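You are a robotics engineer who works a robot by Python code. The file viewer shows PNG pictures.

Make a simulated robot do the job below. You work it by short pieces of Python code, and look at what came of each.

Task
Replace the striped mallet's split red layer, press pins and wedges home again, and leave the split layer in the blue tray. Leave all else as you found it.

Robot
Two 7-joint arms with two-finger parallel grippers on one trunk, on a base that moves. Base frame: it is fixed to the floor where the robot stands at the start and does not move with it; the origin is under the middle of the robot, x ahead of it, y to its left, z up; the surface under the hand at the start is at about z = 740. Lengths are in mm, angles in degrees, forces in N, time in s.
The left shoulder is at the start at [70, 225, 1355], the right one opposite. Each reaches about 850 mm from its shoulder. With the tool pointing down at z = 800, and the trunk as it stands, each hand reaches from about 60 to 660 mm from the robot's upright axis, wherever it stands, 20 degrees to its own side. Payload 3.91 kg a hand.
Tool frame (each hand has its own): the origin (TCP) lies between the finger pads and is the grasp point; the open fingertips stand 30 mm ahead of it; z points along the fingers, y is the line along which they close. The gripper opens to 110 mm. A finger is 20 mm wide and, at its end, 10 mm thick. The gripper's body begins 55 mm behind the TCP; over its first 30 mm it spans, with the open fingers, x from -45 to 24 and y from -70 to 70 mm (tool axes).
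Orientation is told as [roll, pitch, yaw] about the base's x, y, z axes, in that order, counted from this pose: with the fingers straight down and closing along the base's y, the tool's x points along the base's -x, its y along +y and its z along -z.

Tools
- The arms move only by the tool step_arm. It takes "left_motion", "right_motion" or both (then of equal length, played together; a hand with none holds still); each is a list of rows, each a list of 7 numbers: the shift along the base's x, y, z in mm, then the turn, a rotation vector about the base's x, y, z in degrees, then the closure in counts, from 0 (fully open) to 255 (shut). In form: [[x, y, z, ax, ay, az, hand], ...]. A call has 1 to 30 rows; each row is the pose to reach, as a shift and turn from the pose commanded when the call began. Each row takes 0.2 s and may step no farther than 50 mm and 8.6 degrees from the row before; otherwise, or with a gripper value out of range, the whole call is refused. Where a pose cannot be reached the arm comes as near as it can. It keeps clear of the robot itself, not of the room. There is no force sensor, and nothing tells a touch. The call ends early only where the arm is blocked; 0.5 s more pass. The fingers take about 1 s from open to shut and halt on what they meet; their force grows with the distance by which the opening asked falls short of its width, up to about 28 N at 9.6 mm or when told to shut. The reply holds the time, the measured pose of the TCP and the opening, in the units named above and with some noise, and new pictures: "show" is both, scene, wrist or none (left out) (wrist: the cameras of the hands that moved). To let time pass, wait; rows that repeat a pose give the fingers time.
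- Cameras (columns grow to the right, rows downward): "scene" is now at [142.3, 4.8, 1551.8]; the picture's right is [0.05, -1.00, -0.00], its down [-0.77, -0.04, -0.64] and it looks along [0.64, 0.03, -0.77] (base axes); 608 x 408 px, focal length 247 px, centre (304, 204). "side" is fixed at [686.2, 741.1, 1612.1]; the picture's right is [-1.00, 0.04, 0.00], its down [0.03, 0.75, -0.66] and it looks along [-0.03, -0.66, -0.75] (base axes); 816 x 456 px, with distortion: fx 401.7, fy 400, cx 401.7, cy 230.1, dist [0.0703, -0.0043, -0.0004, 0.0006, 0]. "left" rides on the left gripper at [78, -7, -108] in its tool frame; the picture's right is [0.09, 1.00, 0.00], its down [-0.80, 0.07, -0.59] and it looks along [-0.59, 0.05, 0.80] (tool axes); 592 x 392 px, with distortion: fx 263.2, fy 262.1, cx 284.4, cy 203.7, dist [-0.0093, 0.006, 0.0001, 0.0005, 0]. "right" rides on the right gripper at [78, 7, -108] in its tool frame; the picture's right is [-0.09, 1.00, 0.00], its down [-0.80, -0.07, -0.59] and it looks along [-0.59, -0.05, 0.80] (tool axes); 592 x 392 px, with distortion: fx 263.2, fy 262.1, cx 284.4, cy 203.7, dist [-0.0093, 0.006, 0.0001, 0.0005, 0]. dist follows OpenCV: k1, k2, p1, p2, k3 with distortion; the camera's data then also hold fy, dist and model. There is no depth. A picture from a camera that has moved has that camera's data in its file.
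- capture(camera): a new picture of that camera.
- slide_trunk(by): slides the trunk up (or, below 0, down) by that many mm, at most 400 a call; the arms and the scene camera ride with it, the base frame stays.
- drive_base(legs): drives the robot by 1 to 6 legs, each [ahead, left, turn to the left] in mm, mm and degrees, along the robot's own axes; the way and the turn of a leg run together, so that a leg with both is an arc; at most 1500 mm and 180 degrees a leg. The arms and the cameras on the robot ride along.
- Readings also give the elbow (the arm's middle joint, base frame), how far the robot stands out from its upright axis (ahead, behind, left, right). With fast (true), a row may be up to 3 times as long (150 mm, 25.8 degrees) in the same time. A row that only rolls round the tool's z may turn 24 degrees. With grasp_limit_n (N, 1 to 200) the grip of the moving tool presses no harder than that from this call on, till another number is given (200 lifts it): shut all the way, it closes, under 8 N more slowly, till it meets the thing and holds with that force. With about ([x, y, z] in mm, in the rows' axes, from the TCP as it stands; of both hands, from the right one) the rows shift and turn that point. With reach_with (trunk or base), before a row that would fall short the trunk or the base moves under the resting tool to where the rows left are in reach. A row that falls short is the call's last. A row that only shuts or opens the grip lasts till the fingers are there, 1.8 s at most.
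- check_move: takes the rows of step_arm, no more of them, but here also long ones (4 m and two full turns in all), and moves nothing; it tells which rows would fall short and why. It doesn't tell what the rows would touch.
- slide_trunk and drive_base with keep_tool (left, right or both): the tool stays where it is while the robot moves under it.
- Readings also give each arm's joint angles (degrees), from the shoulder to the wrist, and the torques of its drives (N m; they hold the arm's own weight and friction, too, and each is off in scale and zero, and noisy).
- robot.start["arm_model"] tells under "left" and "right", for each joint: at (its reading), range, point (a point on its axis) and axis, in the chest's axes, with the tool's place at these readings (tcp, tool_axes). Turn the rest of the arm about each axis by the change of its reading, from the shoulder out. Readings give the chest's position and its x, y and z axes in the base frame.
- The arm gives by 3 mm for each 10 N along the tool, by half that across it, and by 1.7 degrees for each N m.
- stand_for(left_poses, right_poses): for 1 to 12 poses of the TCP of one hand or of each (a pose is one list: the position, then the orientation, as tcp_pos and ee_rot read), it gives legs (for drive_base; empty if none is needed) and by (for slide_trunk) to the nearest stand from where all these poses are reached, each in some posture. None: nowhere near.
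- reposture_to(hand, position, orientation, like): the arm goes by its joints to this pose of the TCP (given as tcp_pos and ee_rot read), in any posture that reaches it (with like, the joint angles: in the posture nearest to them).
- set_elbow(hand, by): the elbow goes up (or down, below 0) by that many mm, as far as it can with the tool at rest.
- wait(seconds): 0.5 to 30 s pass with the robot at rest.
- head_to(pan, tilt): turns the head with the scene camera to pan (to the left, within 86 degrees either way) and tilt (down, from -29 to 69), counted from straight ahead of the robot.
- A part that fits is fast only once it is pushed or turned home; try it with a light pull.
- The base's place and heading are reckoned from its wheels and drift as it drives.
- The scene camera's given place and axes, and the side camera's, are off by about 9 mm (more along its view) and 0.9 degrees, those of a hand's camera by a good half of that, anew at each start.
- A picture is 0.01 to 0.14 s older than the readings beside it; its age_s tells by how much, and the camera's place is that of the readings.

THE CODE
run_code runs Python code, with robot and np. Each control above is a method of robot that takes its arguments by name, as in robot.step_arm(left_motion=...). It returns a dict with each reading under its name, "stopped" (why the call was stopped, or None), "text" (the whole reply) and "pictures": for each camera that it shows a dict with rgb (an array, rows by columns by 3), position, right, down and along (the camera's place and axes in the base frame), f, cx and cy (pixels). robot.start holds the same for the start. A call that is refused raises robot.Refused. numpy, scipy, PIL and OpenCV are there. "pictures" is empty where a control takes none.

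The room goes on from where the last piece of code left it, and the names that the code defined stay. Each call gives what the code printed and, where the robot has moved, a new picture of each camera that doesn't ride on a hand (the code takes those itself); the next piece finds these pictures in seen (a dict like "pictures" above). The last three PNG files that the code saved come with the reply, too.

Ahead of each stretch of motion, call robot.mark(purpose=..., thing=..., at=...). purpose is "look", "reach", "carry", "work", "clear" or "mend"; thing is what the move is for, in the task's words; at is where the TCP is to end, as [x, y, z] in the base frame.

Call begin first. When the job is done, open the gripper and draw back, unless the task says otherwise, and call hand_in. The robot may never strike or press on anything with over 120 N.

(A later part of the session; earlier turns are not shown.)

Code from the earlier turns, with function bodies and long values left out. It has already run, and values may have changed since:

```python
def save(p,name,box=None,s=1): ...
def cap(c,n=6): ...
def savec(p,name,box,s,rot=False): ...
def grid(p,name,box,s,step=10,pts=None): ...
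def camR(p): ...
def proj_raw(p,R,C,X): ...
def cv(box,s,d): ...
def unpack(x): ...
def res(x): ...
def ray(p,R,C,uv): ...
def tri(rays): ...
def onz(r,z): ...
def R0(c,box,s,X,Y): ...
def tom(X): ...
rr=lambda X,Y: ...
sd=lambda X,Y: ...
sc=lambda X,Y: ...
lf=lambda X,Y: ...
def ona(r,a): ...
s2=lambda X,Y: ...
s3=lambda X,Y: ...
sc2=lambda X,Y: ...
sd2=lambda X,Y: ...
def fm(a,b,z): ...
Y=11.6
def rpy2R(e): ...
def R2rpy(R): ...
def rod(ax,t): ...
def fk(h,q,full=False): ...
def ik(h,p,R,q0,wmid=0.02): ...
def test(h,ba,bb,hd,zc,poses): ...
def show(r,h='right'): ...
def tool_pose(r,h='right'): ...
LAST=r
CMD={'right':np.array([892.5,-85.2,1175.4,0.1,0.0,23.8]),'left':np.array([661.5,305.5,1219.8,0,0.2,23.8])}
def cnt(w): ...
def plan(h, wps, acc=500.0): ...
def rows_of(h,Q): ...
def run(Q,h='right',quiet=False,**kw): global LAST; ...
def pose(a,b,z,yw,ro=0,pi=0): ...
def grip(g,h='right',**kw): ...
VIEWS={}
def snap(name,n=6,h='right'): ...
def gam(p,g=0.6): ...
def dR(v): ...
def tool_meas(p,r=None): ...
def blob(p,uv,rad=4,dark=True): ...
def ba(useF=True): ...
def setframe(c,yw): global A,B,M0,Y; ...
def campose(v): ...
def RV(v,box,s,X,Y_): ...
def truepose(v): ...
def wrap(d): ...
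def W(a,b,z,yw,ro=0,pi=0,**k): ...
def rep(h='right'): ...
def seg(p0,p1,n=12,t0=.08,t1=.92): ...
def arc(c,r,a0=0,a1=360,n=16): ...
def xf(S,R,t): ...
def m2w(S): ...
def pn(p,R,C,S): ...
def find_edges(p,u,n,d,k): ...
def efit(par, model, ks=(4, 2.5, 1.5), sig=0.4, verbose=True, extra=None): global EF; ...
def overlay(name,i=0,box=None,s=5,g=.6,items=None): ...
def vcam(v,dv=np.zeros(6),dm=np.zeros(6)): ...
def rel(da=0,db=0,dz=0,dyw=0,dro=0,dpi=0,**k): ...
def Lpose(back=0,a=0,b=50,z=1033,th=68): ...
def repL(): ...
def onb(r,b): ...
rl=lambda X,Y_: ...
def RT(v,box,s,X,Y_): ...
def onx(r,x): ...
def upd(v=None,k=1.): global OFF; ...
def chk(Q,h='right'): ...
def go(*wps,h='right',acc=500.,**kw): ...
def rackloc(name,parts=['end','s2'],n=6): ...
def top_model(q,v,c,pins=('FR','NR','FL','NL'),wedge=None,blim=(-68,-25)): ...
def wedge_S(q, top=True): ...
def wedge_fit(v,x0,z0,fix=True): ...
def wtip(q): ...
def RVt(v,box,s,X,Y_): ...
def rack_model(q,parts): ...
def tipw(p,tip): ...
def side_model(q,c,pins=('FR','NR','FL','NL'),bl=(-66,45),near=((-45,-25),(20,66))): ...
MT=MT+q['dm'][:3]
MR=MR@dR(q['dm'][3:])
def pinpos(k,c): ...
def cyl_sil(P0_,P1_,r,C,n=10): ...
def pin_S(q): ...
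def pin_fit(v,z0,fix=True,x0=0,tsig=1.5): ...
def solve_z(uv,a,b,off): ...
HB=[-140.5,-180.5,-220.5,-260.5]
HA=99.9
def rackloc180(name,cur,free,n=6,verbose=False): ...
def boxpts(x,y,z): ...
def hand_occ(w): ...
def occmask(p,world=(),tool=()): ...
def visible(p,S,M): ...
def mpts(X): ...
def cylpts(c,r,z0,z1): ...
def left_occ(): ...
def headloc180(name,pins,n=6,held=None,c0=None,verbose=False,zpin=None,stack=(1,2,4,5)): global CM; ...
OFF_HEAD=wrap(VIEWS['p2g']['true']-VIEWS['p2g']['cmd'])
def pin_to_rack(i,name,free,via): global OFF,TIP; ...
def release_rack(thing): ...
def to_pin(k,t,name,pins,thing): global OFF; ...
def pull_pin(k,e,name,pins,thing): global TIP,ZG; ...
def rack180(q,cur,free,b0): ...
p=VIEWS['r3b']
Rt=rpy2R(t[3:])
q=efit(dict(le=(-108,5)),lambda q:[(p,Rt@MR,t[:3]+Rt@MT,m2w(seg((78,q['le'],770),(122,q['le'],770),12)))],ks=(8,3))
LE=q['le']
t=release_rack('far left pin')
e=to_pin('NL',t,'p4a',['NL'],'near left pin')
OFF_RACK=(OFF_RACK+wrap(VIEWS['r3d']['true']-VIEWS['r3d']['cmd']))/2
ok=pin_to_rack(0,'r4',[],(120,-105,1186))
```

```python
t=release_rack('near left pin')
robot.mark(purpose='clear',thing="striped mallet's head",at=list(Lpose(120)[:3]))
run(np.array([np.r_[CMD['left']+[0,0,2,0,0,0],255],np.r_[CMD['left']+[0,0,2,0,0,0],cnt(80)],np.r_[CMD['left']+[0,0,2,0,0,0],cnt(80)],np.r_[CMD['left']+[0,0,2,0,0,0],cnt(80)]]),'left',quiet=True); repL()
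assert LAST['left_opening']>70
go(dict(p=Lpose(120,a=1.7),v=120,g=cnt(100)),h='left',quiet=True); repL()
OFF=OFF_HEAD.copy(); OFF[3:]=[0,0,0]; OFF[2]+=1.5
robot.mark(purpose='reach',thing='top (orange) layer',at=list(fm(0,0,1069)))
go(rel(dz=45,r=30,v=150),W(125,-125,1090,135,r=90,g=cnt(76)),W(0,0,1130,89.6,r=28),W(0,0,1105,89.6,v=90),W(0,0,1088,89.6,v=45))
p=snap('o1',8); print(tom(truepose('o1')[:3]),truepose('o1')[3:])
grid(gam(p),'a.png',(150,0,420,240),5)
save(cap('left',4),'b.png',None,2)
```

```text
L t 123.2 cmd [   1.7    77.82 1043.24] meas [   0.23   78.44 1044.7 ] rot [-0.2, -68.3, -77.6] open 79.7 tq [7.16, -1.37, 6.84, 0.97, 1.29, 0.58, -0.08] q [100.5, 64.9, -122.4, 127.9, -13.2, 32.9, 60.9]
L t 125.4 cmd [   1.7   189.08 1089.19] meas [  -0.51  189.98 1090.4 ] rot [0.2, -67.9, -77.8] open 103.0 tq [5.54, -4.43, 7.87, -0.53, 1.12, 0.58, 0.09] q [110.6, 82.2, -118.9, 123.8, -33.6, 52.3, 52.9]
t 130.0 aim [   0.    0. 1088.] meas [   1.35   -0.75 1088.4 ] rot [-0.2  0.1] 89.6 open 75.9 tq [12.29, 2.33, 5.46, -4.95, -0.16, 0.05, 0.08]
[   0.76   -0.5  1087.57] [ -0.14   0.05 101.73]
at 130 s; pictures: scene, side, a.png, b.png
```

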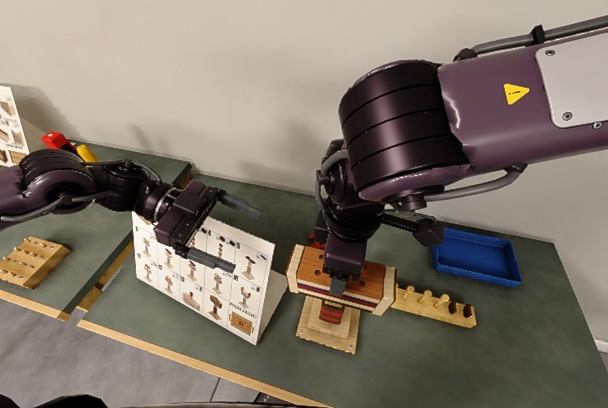

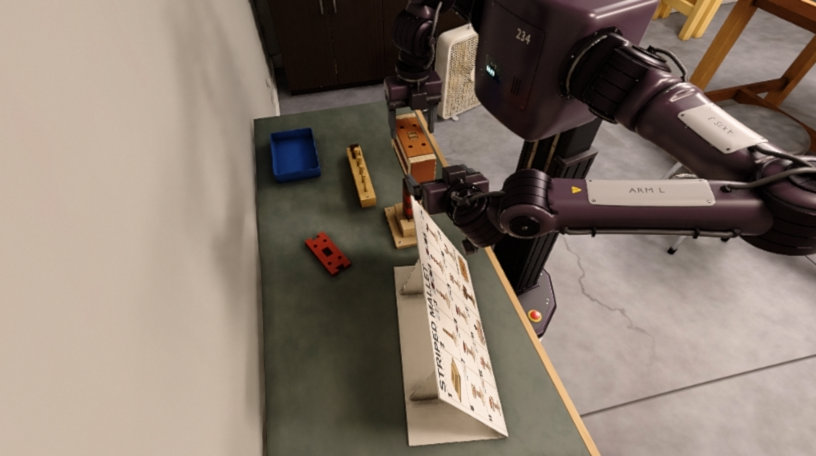

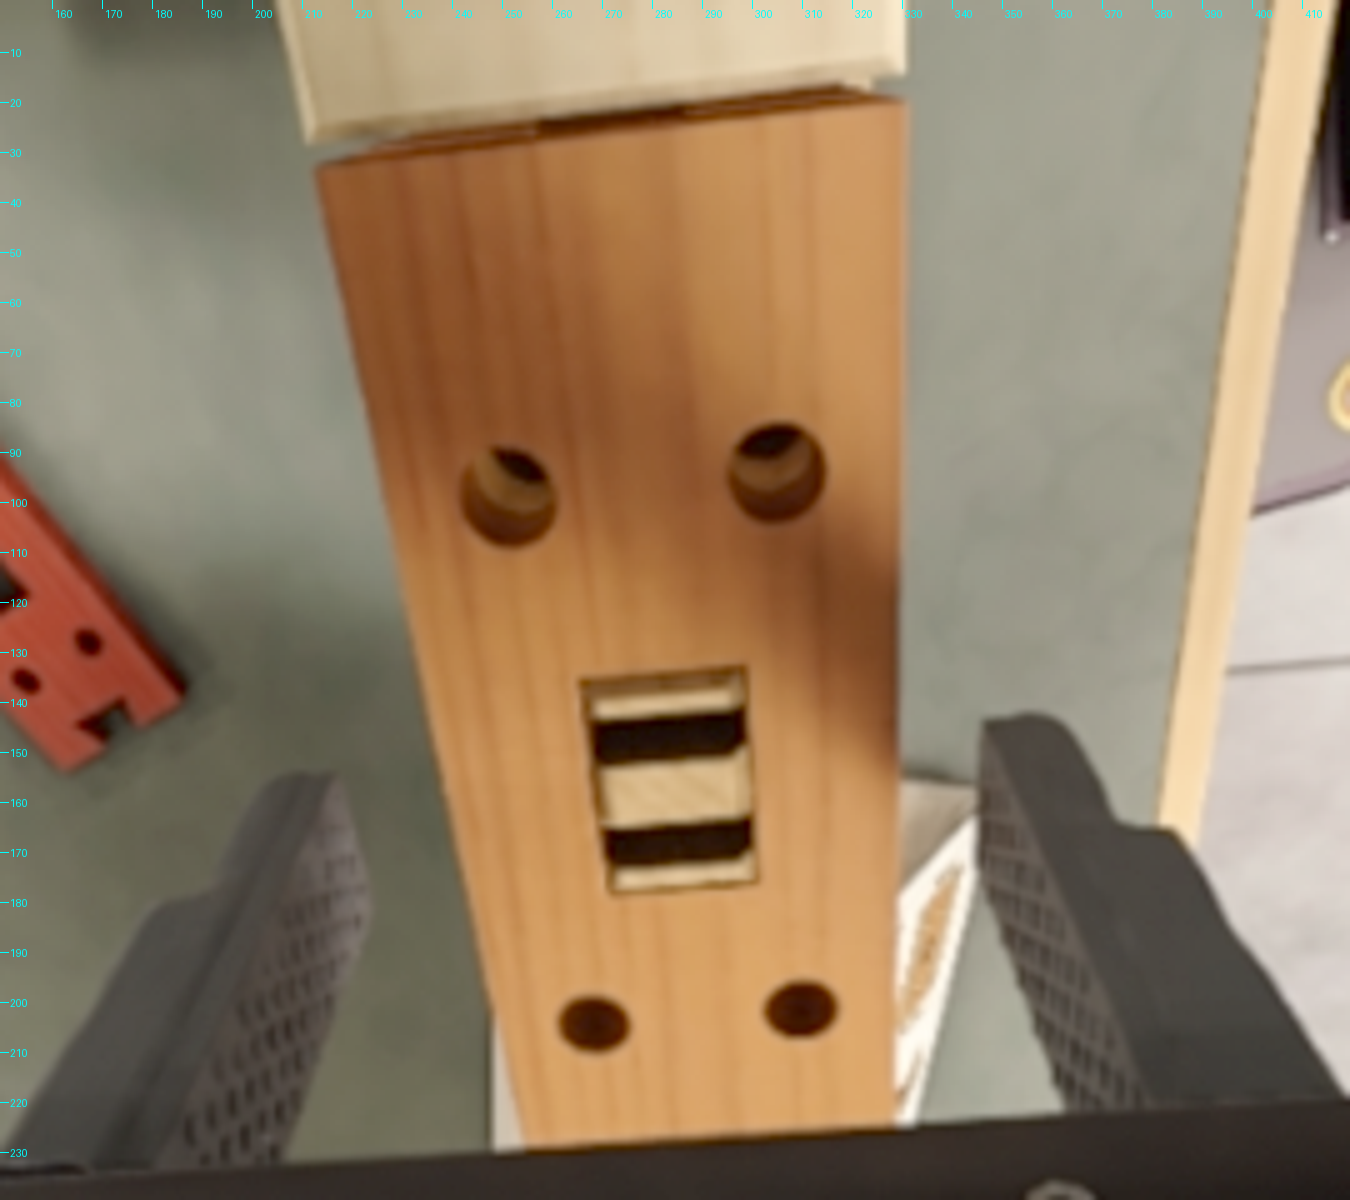

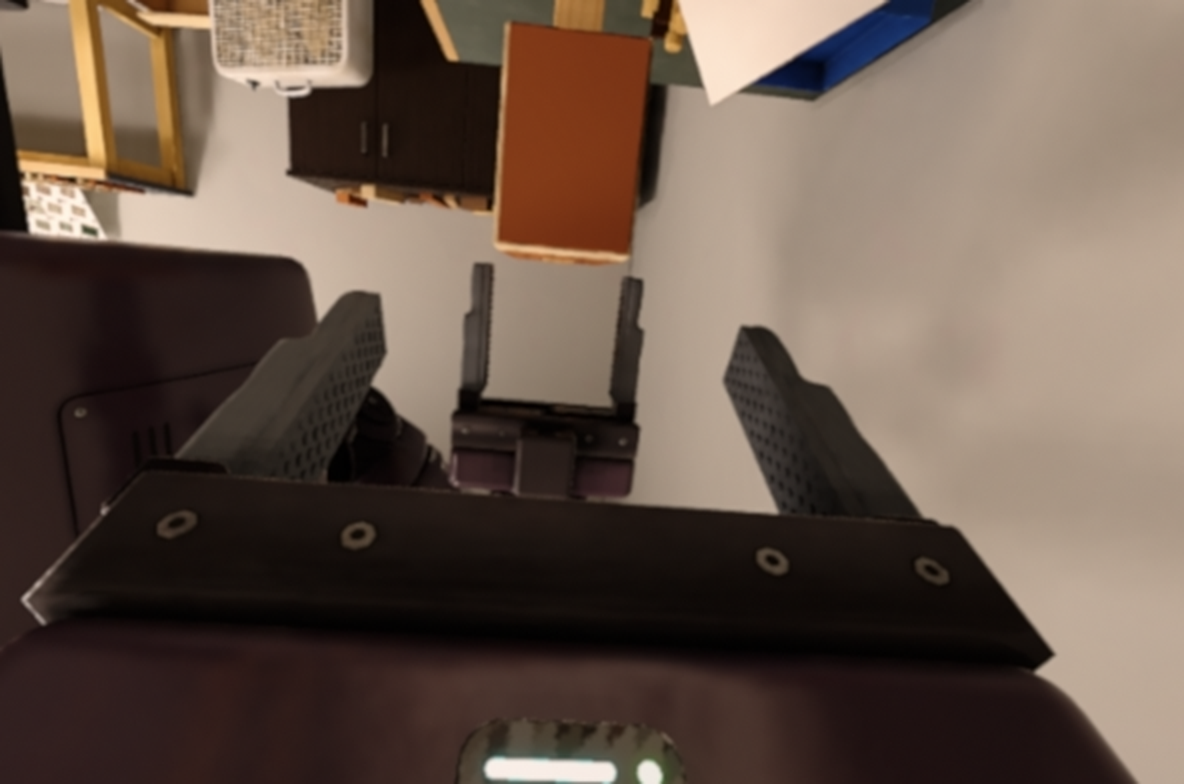

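```python
LD=dict(w=28.8,l=70.0,pa=14.95,pb=36.65,hr=5.3,ha=10.0,hb=14.85,nw0=8.6,nw1=12.0,nd=12.5)
def layer_S(d,notch=False,ends=(-1,1),centre=True):
    w,l=d['w'],d['l']; S=[seg((s_*w,-l,0),(s_*w,l,0),24,.03,.97) for s_ in(1,-1)]
    for e in ends:
        if notch:
            S+=[seg((s_*w,e*l,0),(s_*d['nw0'],e*l,0),5,.15,.85) for s_ in(1,-1)]+[seg((-d['nw1'],e*(l-d['nd']),0),(d['nw1'],e*(l-d['nd']),0),7,.15,.85)]
            S+=[seg((s_*d['nw0'],e*l,0),(s_*d['nw1'],e*(l-d['nd']),0),4,.25,.75) for s_ in(1,-1)]
        else: S.append(seg((-w,e*l,0),(w,e*l,0),12))
    S+=[arc((sa*d['pa'],sb*d['pb'],0),d['hr'],0,360,14) for sa in(1,-1) for sb in(1,-1)]
    if centre:
        a,b=d['ha'],d['hb']; S+=[seg((s_*a,-b,0),(s_*a,b,0),7,.12,.88) for s_ in(1,-1)]+[seg((-a,s_*b,0),(a,s_*b,0),5,.15,.85) for s_ in(1,-1)]
    return np.vstack(S)
def place6(S,c): return xf(S,dR([c[4],c[5],0])@dR([0,0,c[3]]),np.array(c[:3]))
def layerloc(name,c0,sig=(2,2,.7,1,.25,.25),notch=False,ends=(-1,),centre=True,free=(),occw=(),occt=(),verbose=False,ks=(5,2.5,1.5)):
    # c = a,b,z of top face centre, yaw, tilt about a, tilt about b (mallet frame)
    p=VIEWS[name]; M=occmask(p,occw,occt); c0=np.r_[c0,np.zeros(6-len(c0))]
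    vis=visible(p,m2w(place6(layer_S(LD,notch,ends,centre),c0)),M)
    par=dict(c=(c0,list(sig))); par.update({k:(LD[k],.7) for k in free})
    q=efit(par,lambda q:[(*vcam(name),m2w(place6(layer_S({**LD,**q},notch,ends,centre)[vis],q['c'])))],ks=ks,verbose=verbose)
    t=truepose(name); print('layer',q['c'],'tool',tom(t[:3]),t[3:]-[0,0,Y]); return q
q=layerloc('o1',[0,0,1049.7,-.3],free=('l','pa','pb','hr','ha','hb'),ends=(),verbose=True); overlay('a.png',0,(190,0,350,240),5)
```

```text
c [  -0.17   -0.94 1049.61   -0.47   -0.08   -0.11] +- [0.04 0.14 0.24 0.06 0.2  0.22]
  l 70.0 +- 0.7
  pa 14.97 +- 0.06
  pb 36.84 +- 0.12
  hr 5.38 +- 0.04
  ha 10.2 +- 0.1
  hb 15.21 +- 0.15
  n [(122, 124)] med px [0.21]
layer [  -0.17   -0.94 1049.61   -0.47   -0.08   -0.11] tool [   0.76   -0.5  1087.57] [-0.14  0.05 89.63]
a.png (190, 0, 350, 240) 5
at 130 s; pictures: a.png
```

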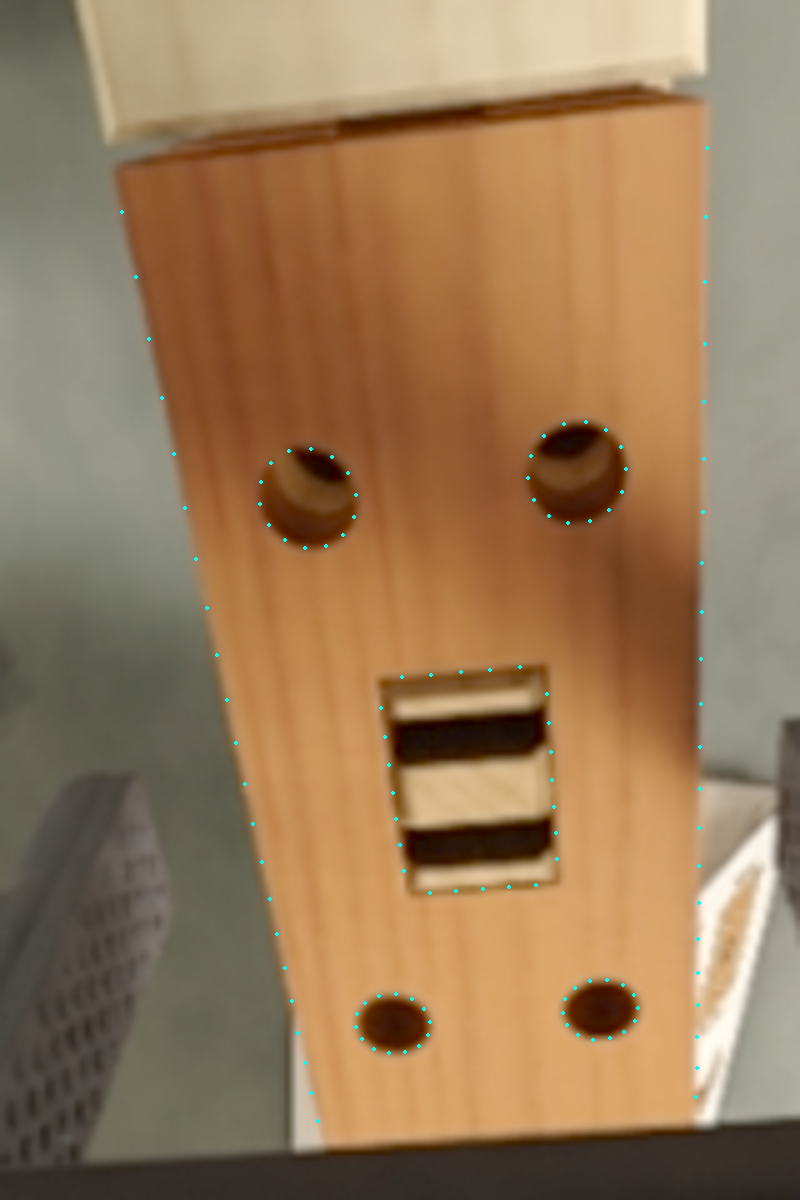

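```python
LD.update({k:q[k] for k in('pa','pb','hr','ha','hb')})
go(rel(da=-.8,db=-.3,dz=-19,v=45))
snap('o2',6); q=layerloc('o2',q['c'],ends=())
d=tom(truepose('o2')[:3])-q['c'][:3]; print(d)
assert 17.5<d[2]<21 and abs(d[0])<1.5
robot.mark(purpose='carry',thing='top (orange) layer (off the tenon, to the table)',at=list(fm(215,-150,773)))
grip(255)
go(rel(dz=14,v=20),rel(dz=30,v=40))
p=snap('o3',8); grid(gam(p),'a.png',(150,0,420,240),5)
grid(cap('scene',4),'b.png',(275,215,420,365),6)
```

```text
t 130.9 aim [  -0.8   -0.3 1069. ] meas [  -0.61    0.59 1068.4 ] rot [-0.2  0.1] 89.6 open 75.9 tq [12.02, 1.65, 5.19, -4.28, 0.01, -0.09, 0.14]
layer [  -0.56   -0.44 1049.69   -0.36    0.01   -0.19] tool [  -0.63    0.5  1068.47] [-0.1   0.05 89.68]
[-0.07  0.94 18.78]
t 132.3 aim [  -0.8   -0.3 1069. ] meas [  -0.47    0.76 1068.4 ] rot [-0.2  0.3] 89.6 open 57.2 tq [11.51, 1.74, 4.84, -4.51, -0.11, 0.15, 0.04]
t 133.8 aim [  -0.8   -0.3 1099. ] meas [   0.36    1.3  1099.3 ] rot [-0.1  0.3] 89.6 open 57.2 tq [12.28, 1.94, 5.66, -5.78, -0.14, 0.05, 0.06]
at 134 s; pictures: scene, side, a.png, b.png
```

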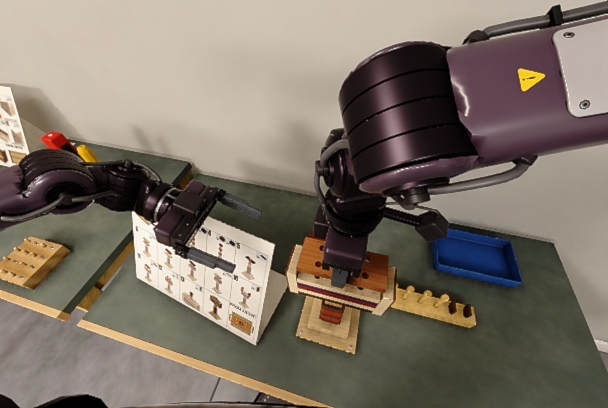

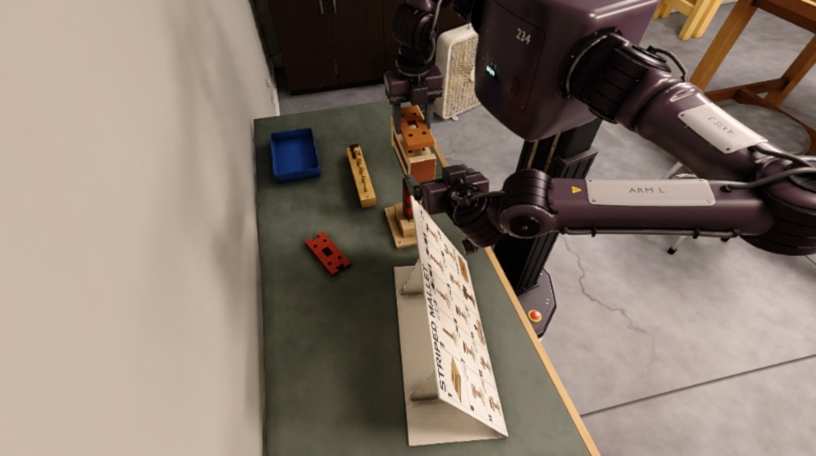

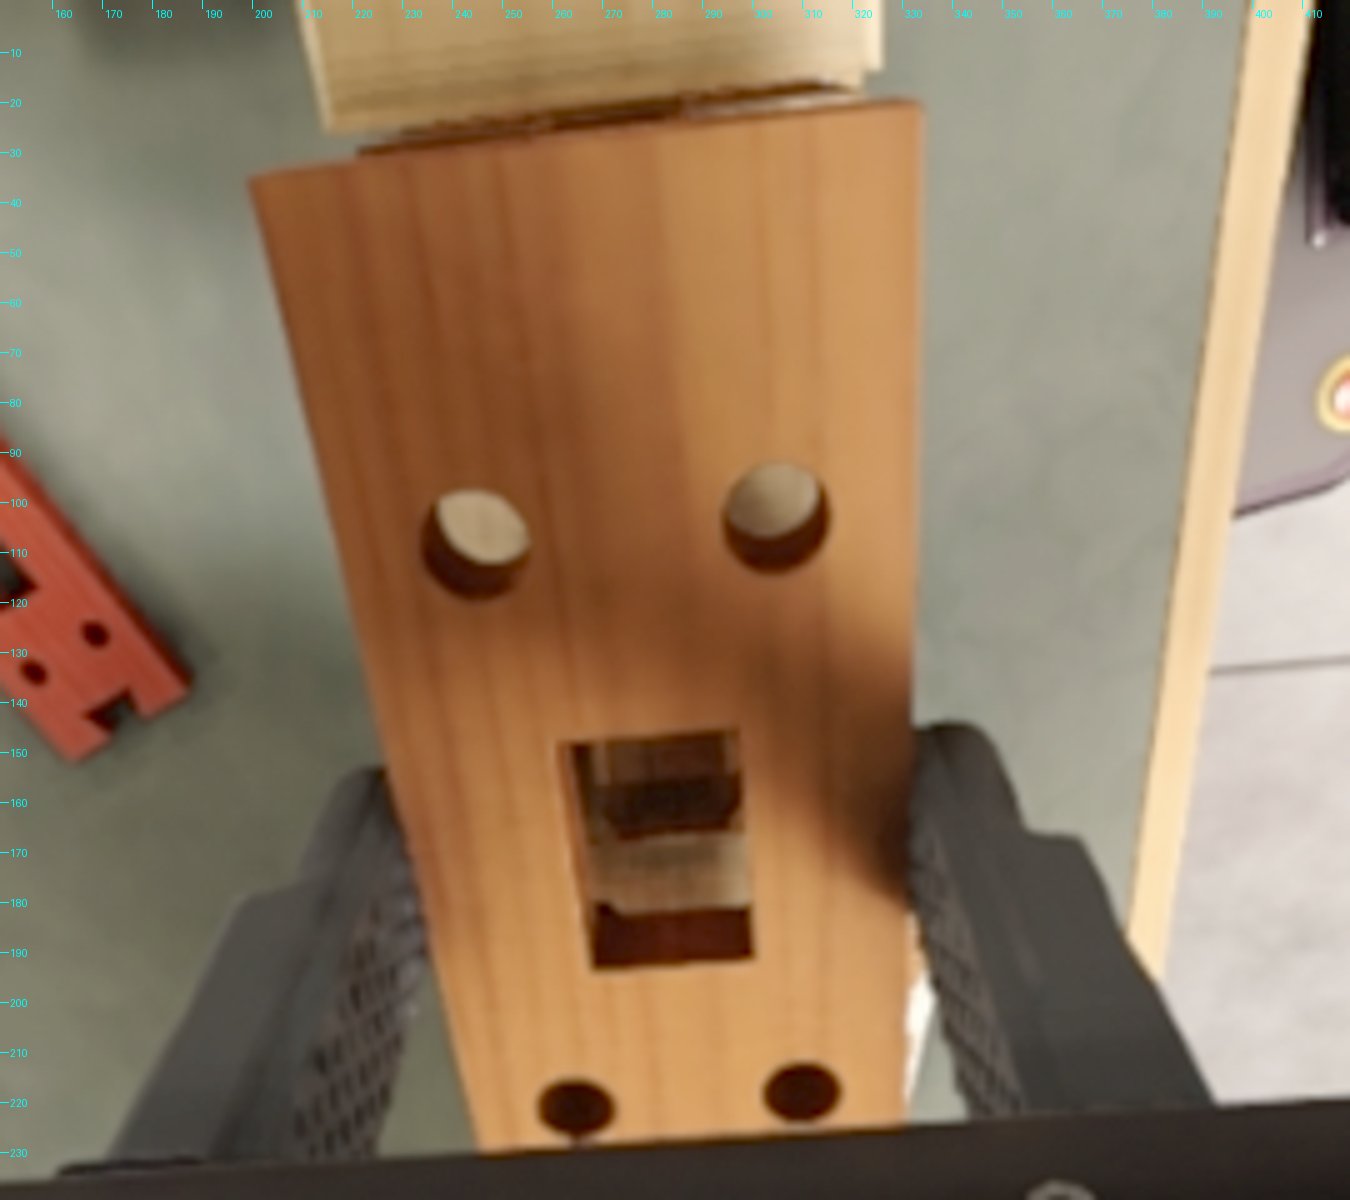

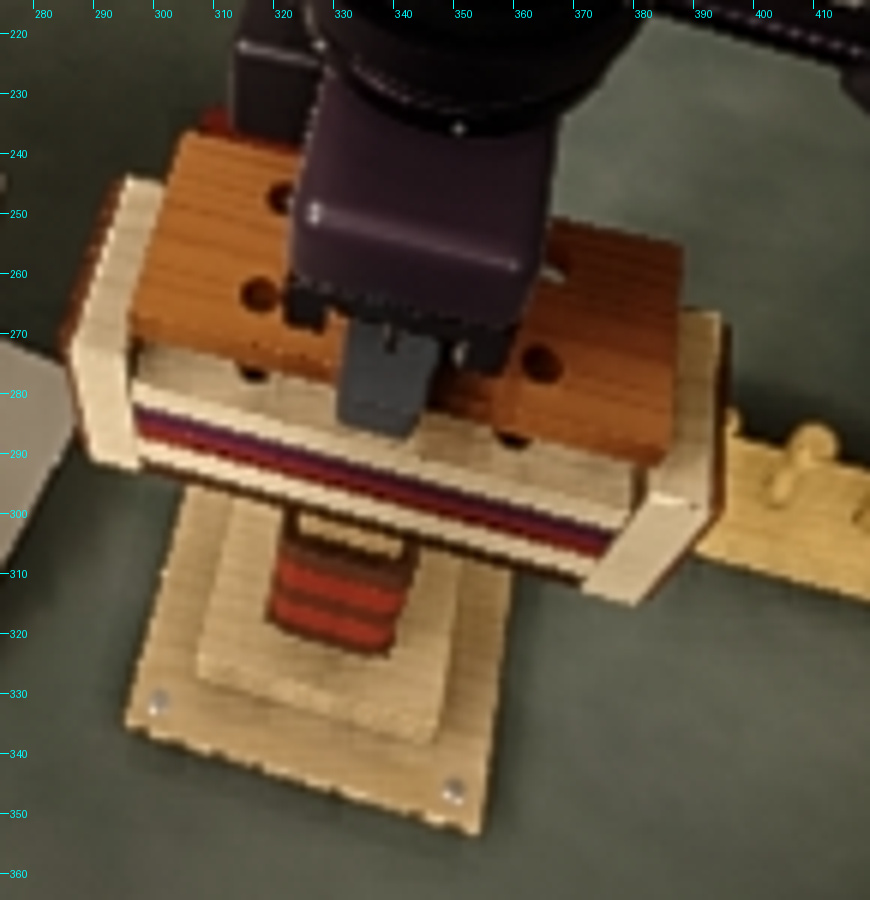

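```python
for v in ('k3','k4','k6'):
    p=VIEWS[v];t=p['true'];Rt=rpy2R(t[3:])
    efit(dict(z=(740,4)),lambda q:[(p,Rt@MR,t[:3]+Rt@MT,m2w(seg((78,-355.3,q['z']),(122,-355.3,q['z']),12)))],ks=(4,2))
def held_fit(v,notch,c0=(0,0,19,0,0,0),free=(),verbose=False,ends=(-1,)):
    # layer pose in the hand, in axes a'=-y_tool, b'=-x_tool, up=-z_tool; c=(a,b,depth of top face,yaw,tilt a,tilt b)
    G=np.array([[0,-1,0],[-1,0,0],[0,0,-1.]]); p=VIEWS[v]
    f=lambda S,c:xf(place6(S,[c[0],c[1],-c[2],*c[3:]]),G,np.zeros(3))
    M=occmask(p); u=proj_raw(p,MR,MT,f(layer_S(LD,notch,ends),c0)[:,:3]); ui=np.clip(u.astype(int),0,[591,391]); vis=~M[ui[:,1],ui[:,0]]&(u[:,1]>4)
    par=dict(c=(list(c0),[1,2,1,.5,1.5,.5])); par.update({k:(LD[k],1) for k in free})
    q=efit(par,lambda q:[(p,MR,MT,f(layer_S({**LD,**q},notch,ends)[vis],q['c']))],ks=(5,2.5,1.5),verbose=verbose); print('in hand',q['c']); return q
q=held_fit('o3',False,free=('l',),verbose=True); overlay('a.png',0,(180,0,360,240),4); LD['l']=q['l']; HO=q['c']
```

```text
z 737.53 +- 0.36
  n [(12, 12)] med px [0.11]
  z 737.04 +- 0.33
  n [(12, 12)] med px [0.09]
  z 736.95 +- 0.32
  n [(12, 12)] med px [0.15]
  c [ 0.1  -0.9  18.73 -0.09  0.18 -0.12] +- [0.04 0.08 0.15 0.06 0.16 0.32]
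  l 70.16 +- 0.09
  n [(109, 109)] med px [0.15]
in hand [ 0.1  -0.9  18.73 -0.09  0.18 -0.12]
a.png (180, 0, 360, 240) 4
at 134 s; pictures: a.png
```

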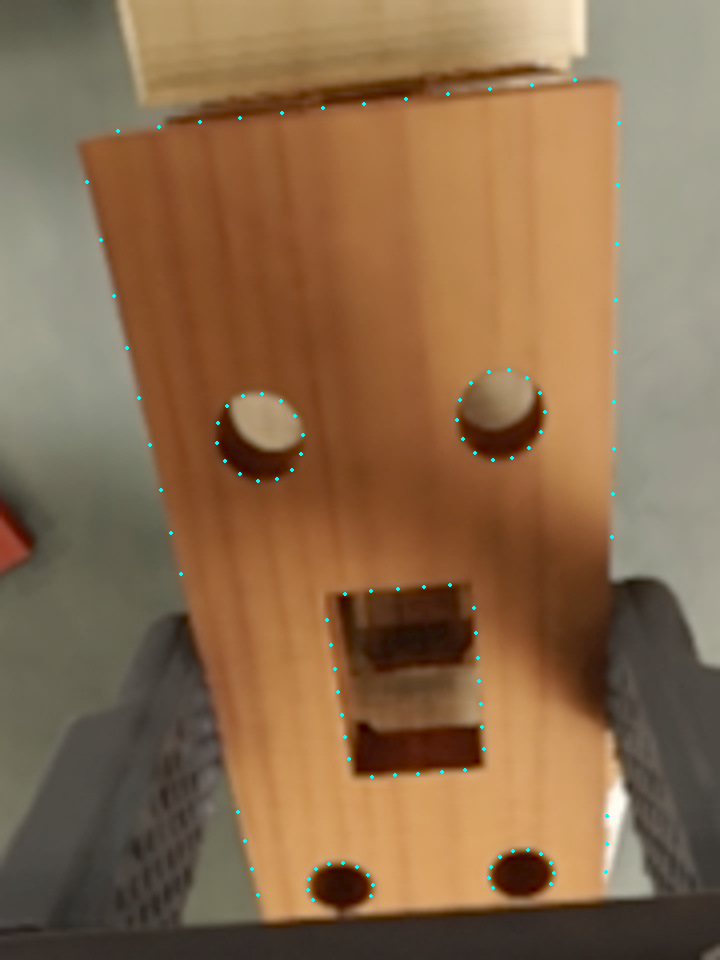

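```python
upd('o3',.7); OFF[3:]=[0,0,0]; print(OFF)
PA,PB=215,-150
go(rel(dz=8,r=8,v=100),W(135,-60,1108,90,r=70),W(PA,PB,840,90,r=40),W(PA,PB,800,90,v=120),W(PA,PB,777,90,v=50))
p=snap('o4',4); t=truepose('o4'); print(tom(t[:3]),t[3:],upd('o4'))
go(rel(dz=769.0-t[2],v=15,dro=-t[3],dpi=-t[4]))
p=snap('o5',4); print(tom(truepose('o5')[:3])); held_fit('o5',False,HO)
save(p,'a.png',None,2)
```

```text
[-1.5   3.99 -1.41  0.    0.    0.  ]
t 137.5 aim [ 215. -150.  777.] meas [ 215.11 -151.    776.8 ] rot [-0.1  0.3] 89.6 open 57.2 tq [18.68, 1.63, 5.8, -1.48, 0.01, -0.08, 0.11]
[ 214.63 -150.98  776.49] [  0.08   0.22 101.76] [-1.66  2.96 -1.91  0.08  0.22 -0.34]
t 138.4 aim [ 214.63 -150.98  769.  ] meas [ 215.14 -151.82  771.  ] rot [-0.2  0.1] 90.1 open 57.2 tq [16.59, 0.73, 4.94, -2.14, 0.1, -0.01, 0.02]
[ 214.98 -150.95  770.85]
in hand [ 0.1  -0.66 18.79 -0.13 -0.12 -0.45]
at 138 s; pictures: scene, side, a.png
```

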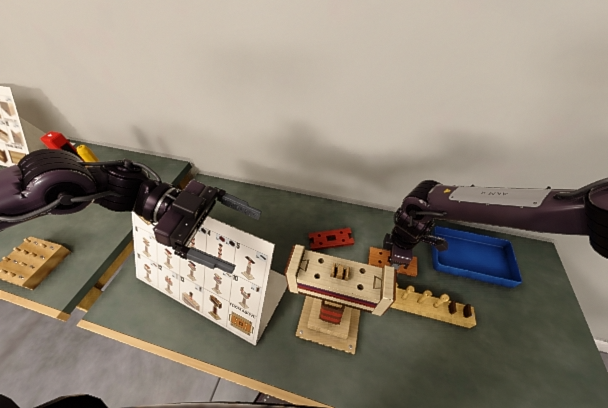

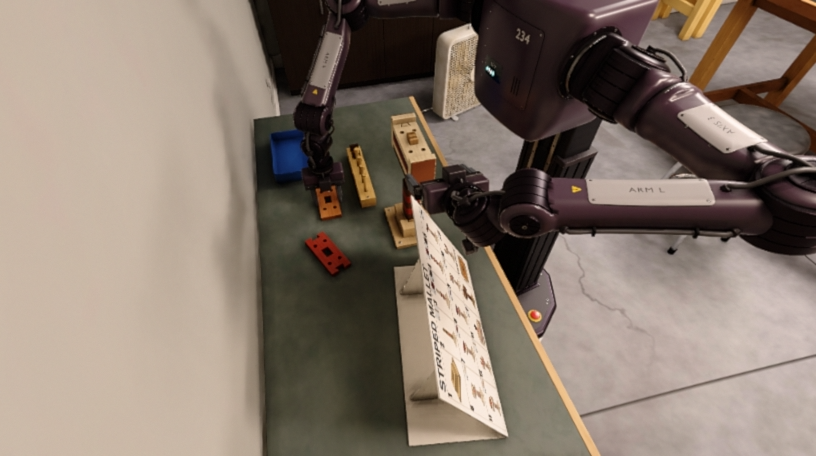

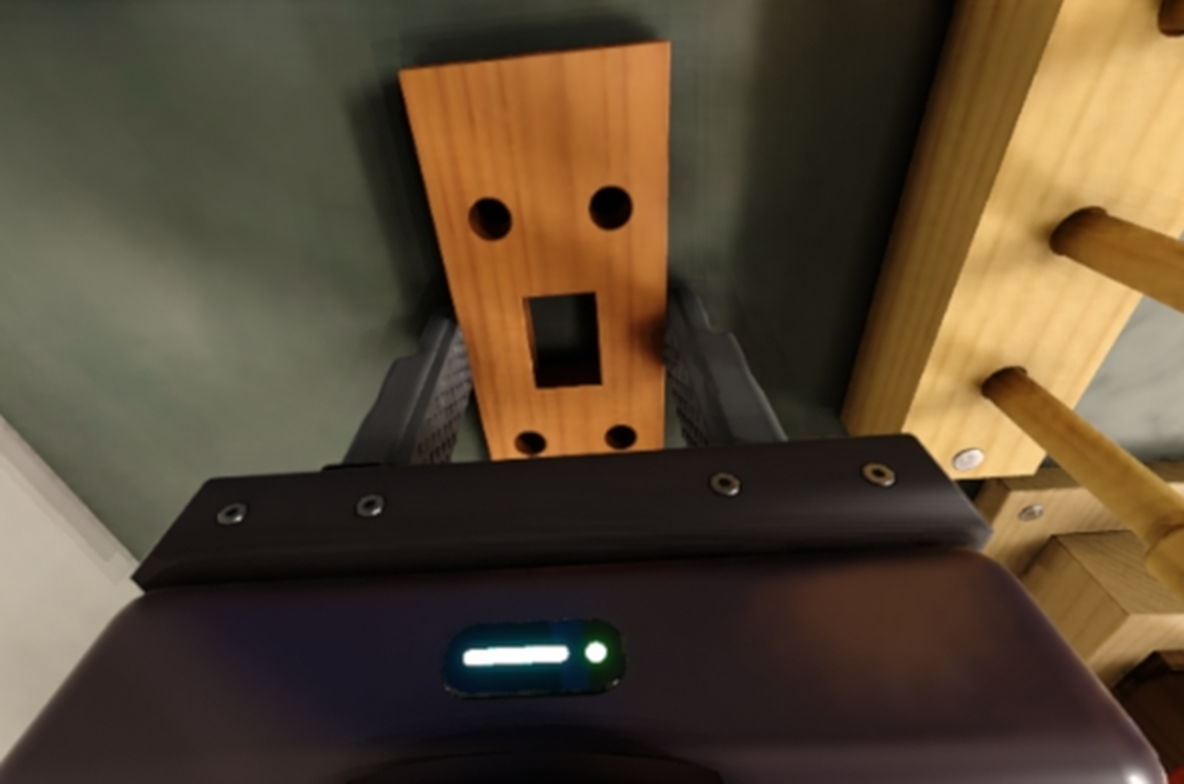

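```python
OFF=np.array([-1.5,3.5,-1.5,0,0,0])
wps=[rel(dz=50,r=30,v=150),W(120,-100,1090,90,r=80),W(0,-83.5,1125,89.6,r=28),W(0,-83.5,1052,89.6,v=90)]
print(chk(plan('right',wps)))
def test2(zc,poses,h='right'):
    c=np.array(LAST['chest position']);c[2]=zc;Rc=np.array(LAST['chest axes']).T
    for nm,(a,b,z,yw) in poses.items():
        x=pose(a,b,z,yw); q0=np.array([130,40,-110,125,-65,25,100.-(yw-90)]); q,e=ik(h,Rc.T@(x[:3]-c),Rc.T@rpy2R(x[3:6]),q0); T,Rt,pts,_=fk(h,q,True); print(f'{nm:7s}',round(e,1),q.round(),tom(Rc@pts[3]+c).round())
for zc in (1245,1320,1400):
    print(zc);test2(zc,dict(capR=(0,-83.5,1052,90),capRu=(0,-83.5,1125,90),capL=(0,83.5,1052,90),low=(0,0,1020,90),cpark=(300,-200,825,90),cpark2=(300,-100,825,90),stack=(215,-150,775,90)))
```

```text
every row is in reach
1245
capR    0.0 [ 132.   40. -115.  140.  -68.   23.  109.] [   2. -362. 1403.]
capRu   0.0 [ 145.   41. -112.  138.  -70.   39.  107.] [ -39. -376. 1438.]
capL    0.0 [ 128.    6. -110.  114.  -60.   28.  121.] [  24. -190. 1424.]
low     0.0 [ 124.   21. -113.  128.  -62.   19.  117.] [  40. -263. 1400.]
cpark   0.0 [  83.   34. -112.   57.  -65.    9.   38.] [  67. -322. 1206.]
cpark2  0.0 [  83.   20. -114.   51.  -65.   11.   47.] [  81. -250. 1202.]
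stack   0.0 [  75.   38. -107.   76.  -62.   -5.   50.] [  53. -343. 1175.]
1320
capR    0.0 [ 117.   38. -119.  137.  -67.    6.  107.] [  40. -346. 1425.]
capRu   0.0 [ 132.   39. -115.  140.  -68.   23.  109.] [   3. -362. 1477.]
capL    0.0 [ 115.    4. -113.  112.  -61.   16.  119.] [  54. -172. 1442.]
low     0.0 [ 110.   18. -117.  124.  -63.    5.  114.] [  70. -246. 1413.]
cpark   0.0 [  70.   27. -104.   41.  -62.    5.   29.] [  62. -289. 1223.]
cpark2  0.0 [  70.   11. -107.   30.  -63.    7.   35.] [  66. -208. 1216.]
stack   0.0 [ 61.  32. -97.  61. -58. -10.  39.] [  40. -318. 1191.]
1400
capR    0.0 [  99.   37. -120.  130.  -66.   -9.  101.] [  62. -337. 1432.]
capRu   0.0 [ 116.   37. -119.  137.  -67.    5.  107.] [  43. -345. 1500.]
capL    0.0 [ 100.    2. -116.  106.  -63.    3.  114.] [  75. -161. 1446.]
low     0.0 [  94.   18. -118.  117.  -64.   -8.  107.] [  85. -241. 1412.]
cpark   0.2 [  62.   10. -138.   16.  -40.   34.   47.] [  43. -210. 1248.]
cpark2  6.7 [  61.   -2. -147.   11.  -37.   37.   60.] [  29. -155. 1240.]
stack   0.0 [ 51.  20. -93.  36. -51.  -8.  26.] [  22. -261. 1219.]
at 138 s; pictures: scene, side
```

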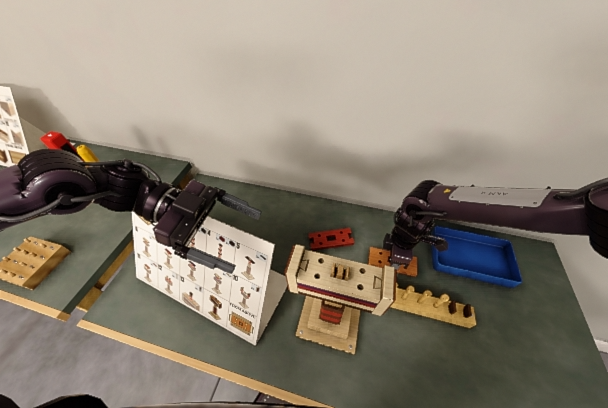

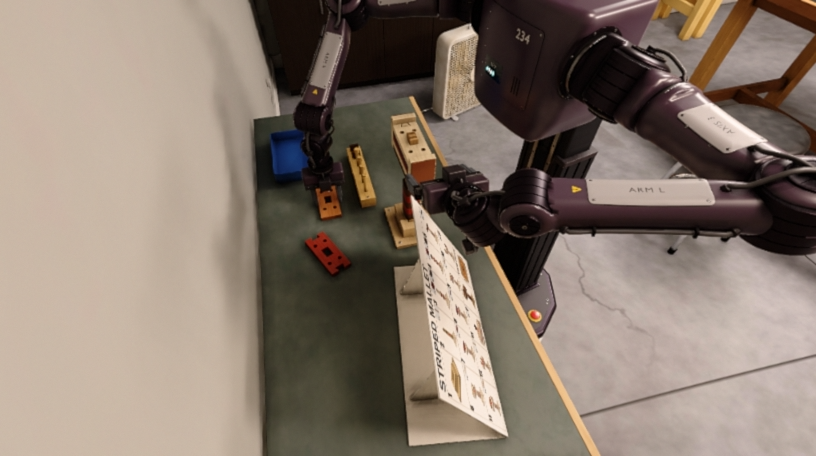

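```python
robot.mark(purpose='clear',thing='top (orange) layer',at=list(fm(215,-150,820)))
grip(cnt(76),quiet=True)
robot.mark(purpose='reach',thing='right end cap',at=list(fm(0,-83.5,1052)))
go(rel(dz=50,r=30,v=150),W(130,-100,1090,90,r=80),W(0,-84,1125,89.6,r=25),W(0,-84,1092,89.6,v=60))
p=snap('c1',8); print(tom(truepose('c1')[:3]),truepose('c1')[3:],upd('c1'))
grid(gam(p,.9),'a.png',(190,70,380,240),7)
grid(cap('left',6),'b.png',(220,0,360,160),7)
```

```text
t 142.8 aim [  -0.  -84. 1092.] meas [   0.47  -83.1  1092.7 ] rot [0.1 0.3] 89.6 open 75.9 tq [9.77, -0.08, 4.53, -5.23, -0.14, -0.04, 0.02]
[  -0.14  -82.83 1093.01] [  0.1    0.27 101.66] [-1.89  4.61 -0.49  0.1   0.27 -0.04]
at 143 s; pictures: scene, side, a.png, b.png
```

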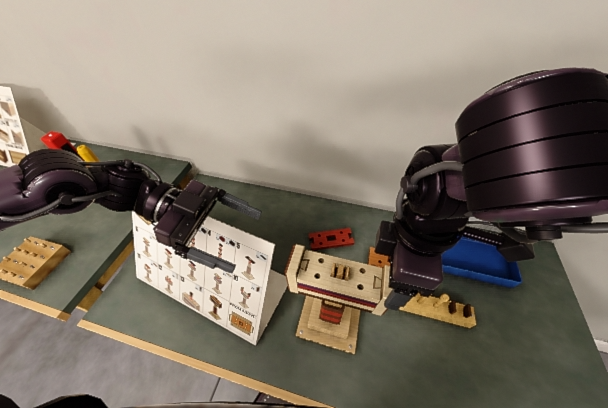

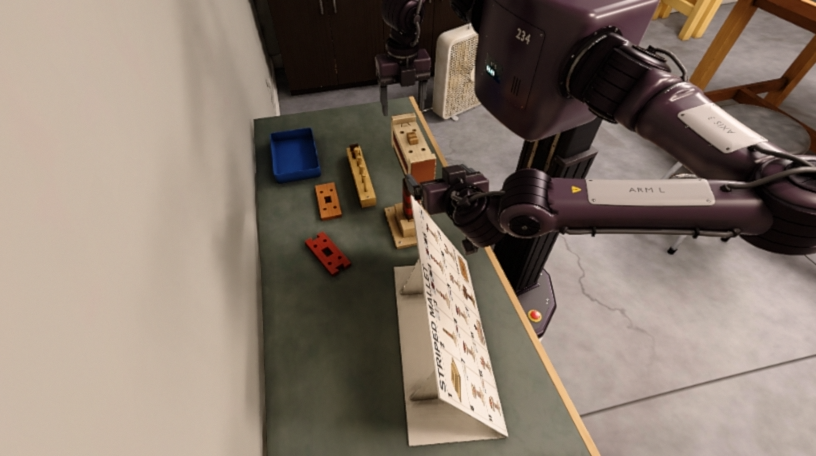

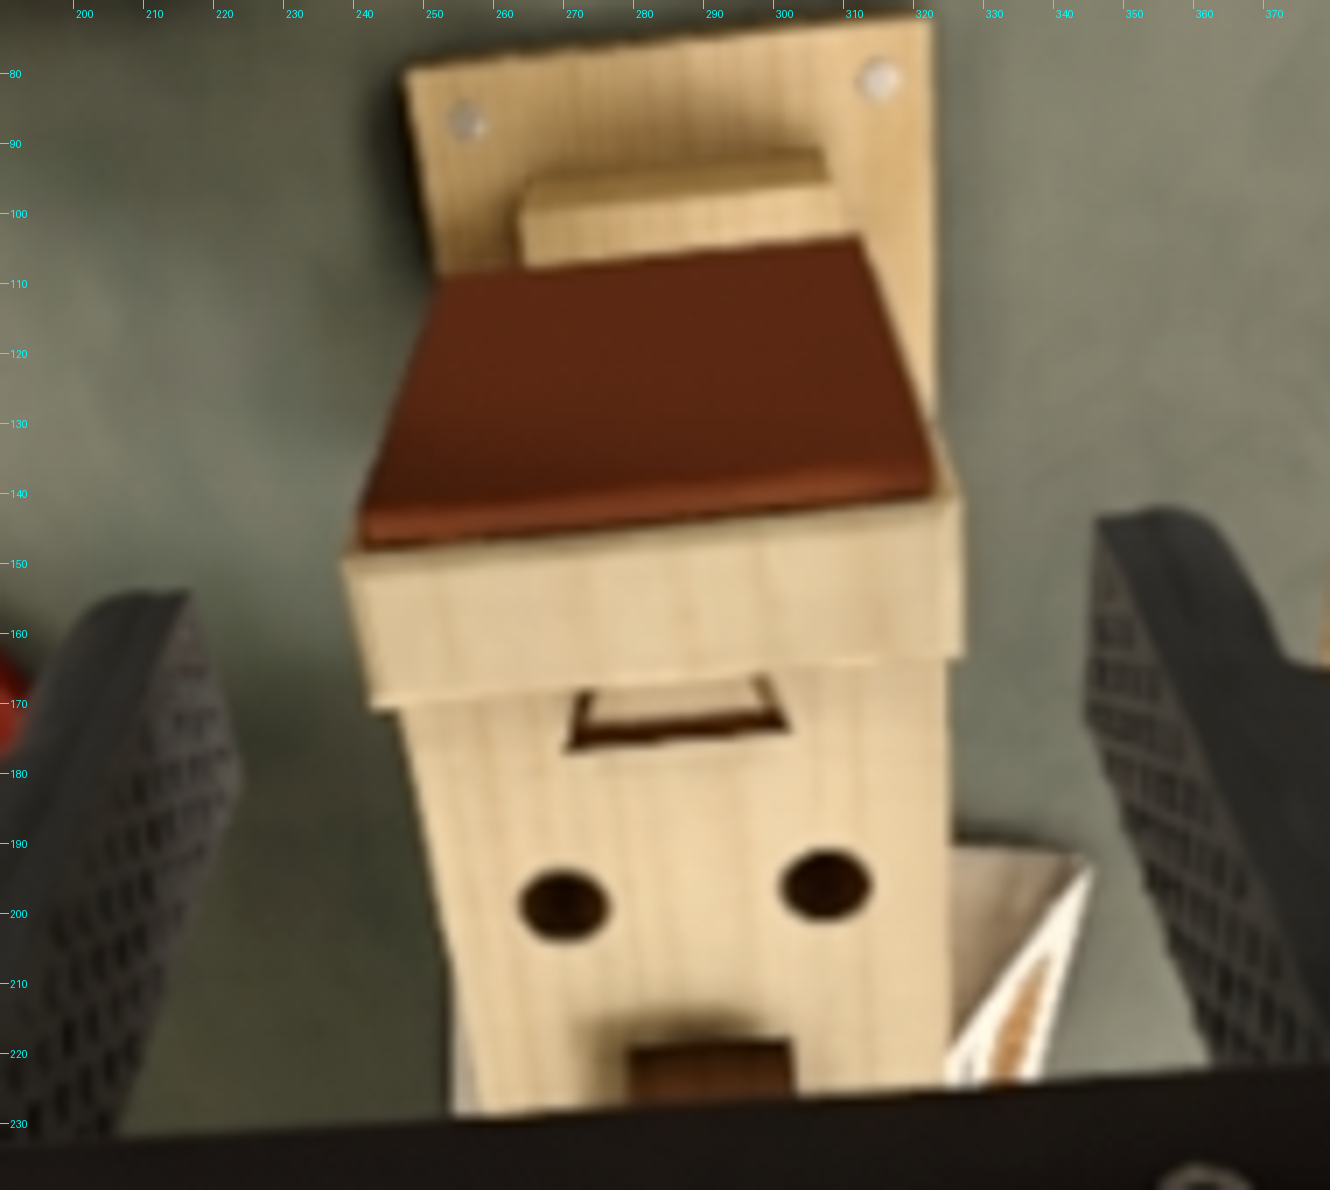

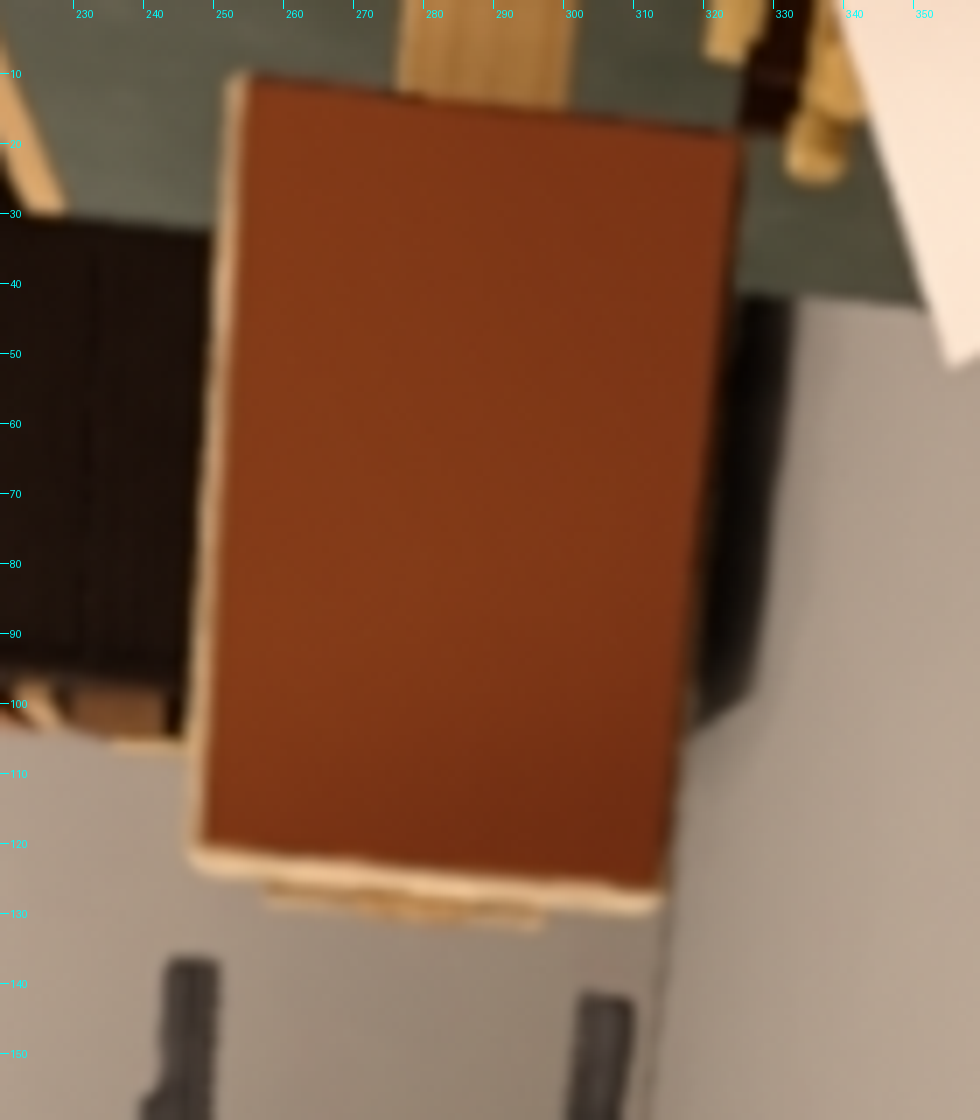

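```python
R1=lambda X,Y_:RV('c1',(190,70),7,X,Y_)
for q in [(342,560),(963,497),(372,710),(966,655)]: print('cap',tom(onz(R1(*q),1048.8)))
for q in [(360,512),(932,462)]: print('lea top',tom(onz(R1(*q),1047.6)))
for q in [(442,275),(862,234)]: print('lea bot',tom(onz(R1(*q),967.8)))
for q in [(565,753),(793,733),(578,692),(770,675),(585,728),(768,712),(597,690),(752,677)]: print('notch',tom(onz(R1(*q),1035.7)))
q=layerloc('c1',[0,0,1035.7,-.3],ends=(),centre=False,occw=[mpts(boxpts((-29,29),(-92,-70),(965,1050))),mpts(boxpts((-10,10),(-15,15),(1035,1050)))],verbose=True)
overlay('a.png',0,(190,70,380,240),5)
```

```text
cap [  28.15  -88.46 1048.8 ]
cap [ -29.31  -89.01 1048.8 ]
cap [  28.46  -72.46 1048.8 ]
cap [ -29.5   -72.84 1048.8 ]
lea top [  25.81  -92.5  1047.6 ]
lea top [ -26.69  -92.13 1047.6 ]
lea bot [ 26.88 -90.59 967.8 ]
lea bot [-26.71 -90.34 967.8 ]
notch [  11.91  -58.14 1035.7 ]
notch [ -12.69  -58.22 1035.7 ]
notch [   9.56  -65.41 1035.7 ]
notch [ -10.71  -65.45 1035.7 ]
notch [   9.37  -61.   1035.7 ]
notch [ -10.2   -61.05 1035.7 ]
notch [   7.54  -65.45 1035.7 ]
notch [  -8.82  -65.4  1035.7 ]
  c [  -0.05   -1.06 1035.9    -0.2    -0.09   -0.01] +- [0.22 0.33 0.44 0.32 0.24 0.24]
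  n [(43, 44)] med px [0.27]
layer [  -0.05   -1.06 1035.9    -0.2    -0.09   -0.01] tool [  -0.14  -82.83 1093.01] [ 0.1   0.27 89.56]
a.png (190, 70, 380, 240) 5
at 143 s; pictures: a.png
```

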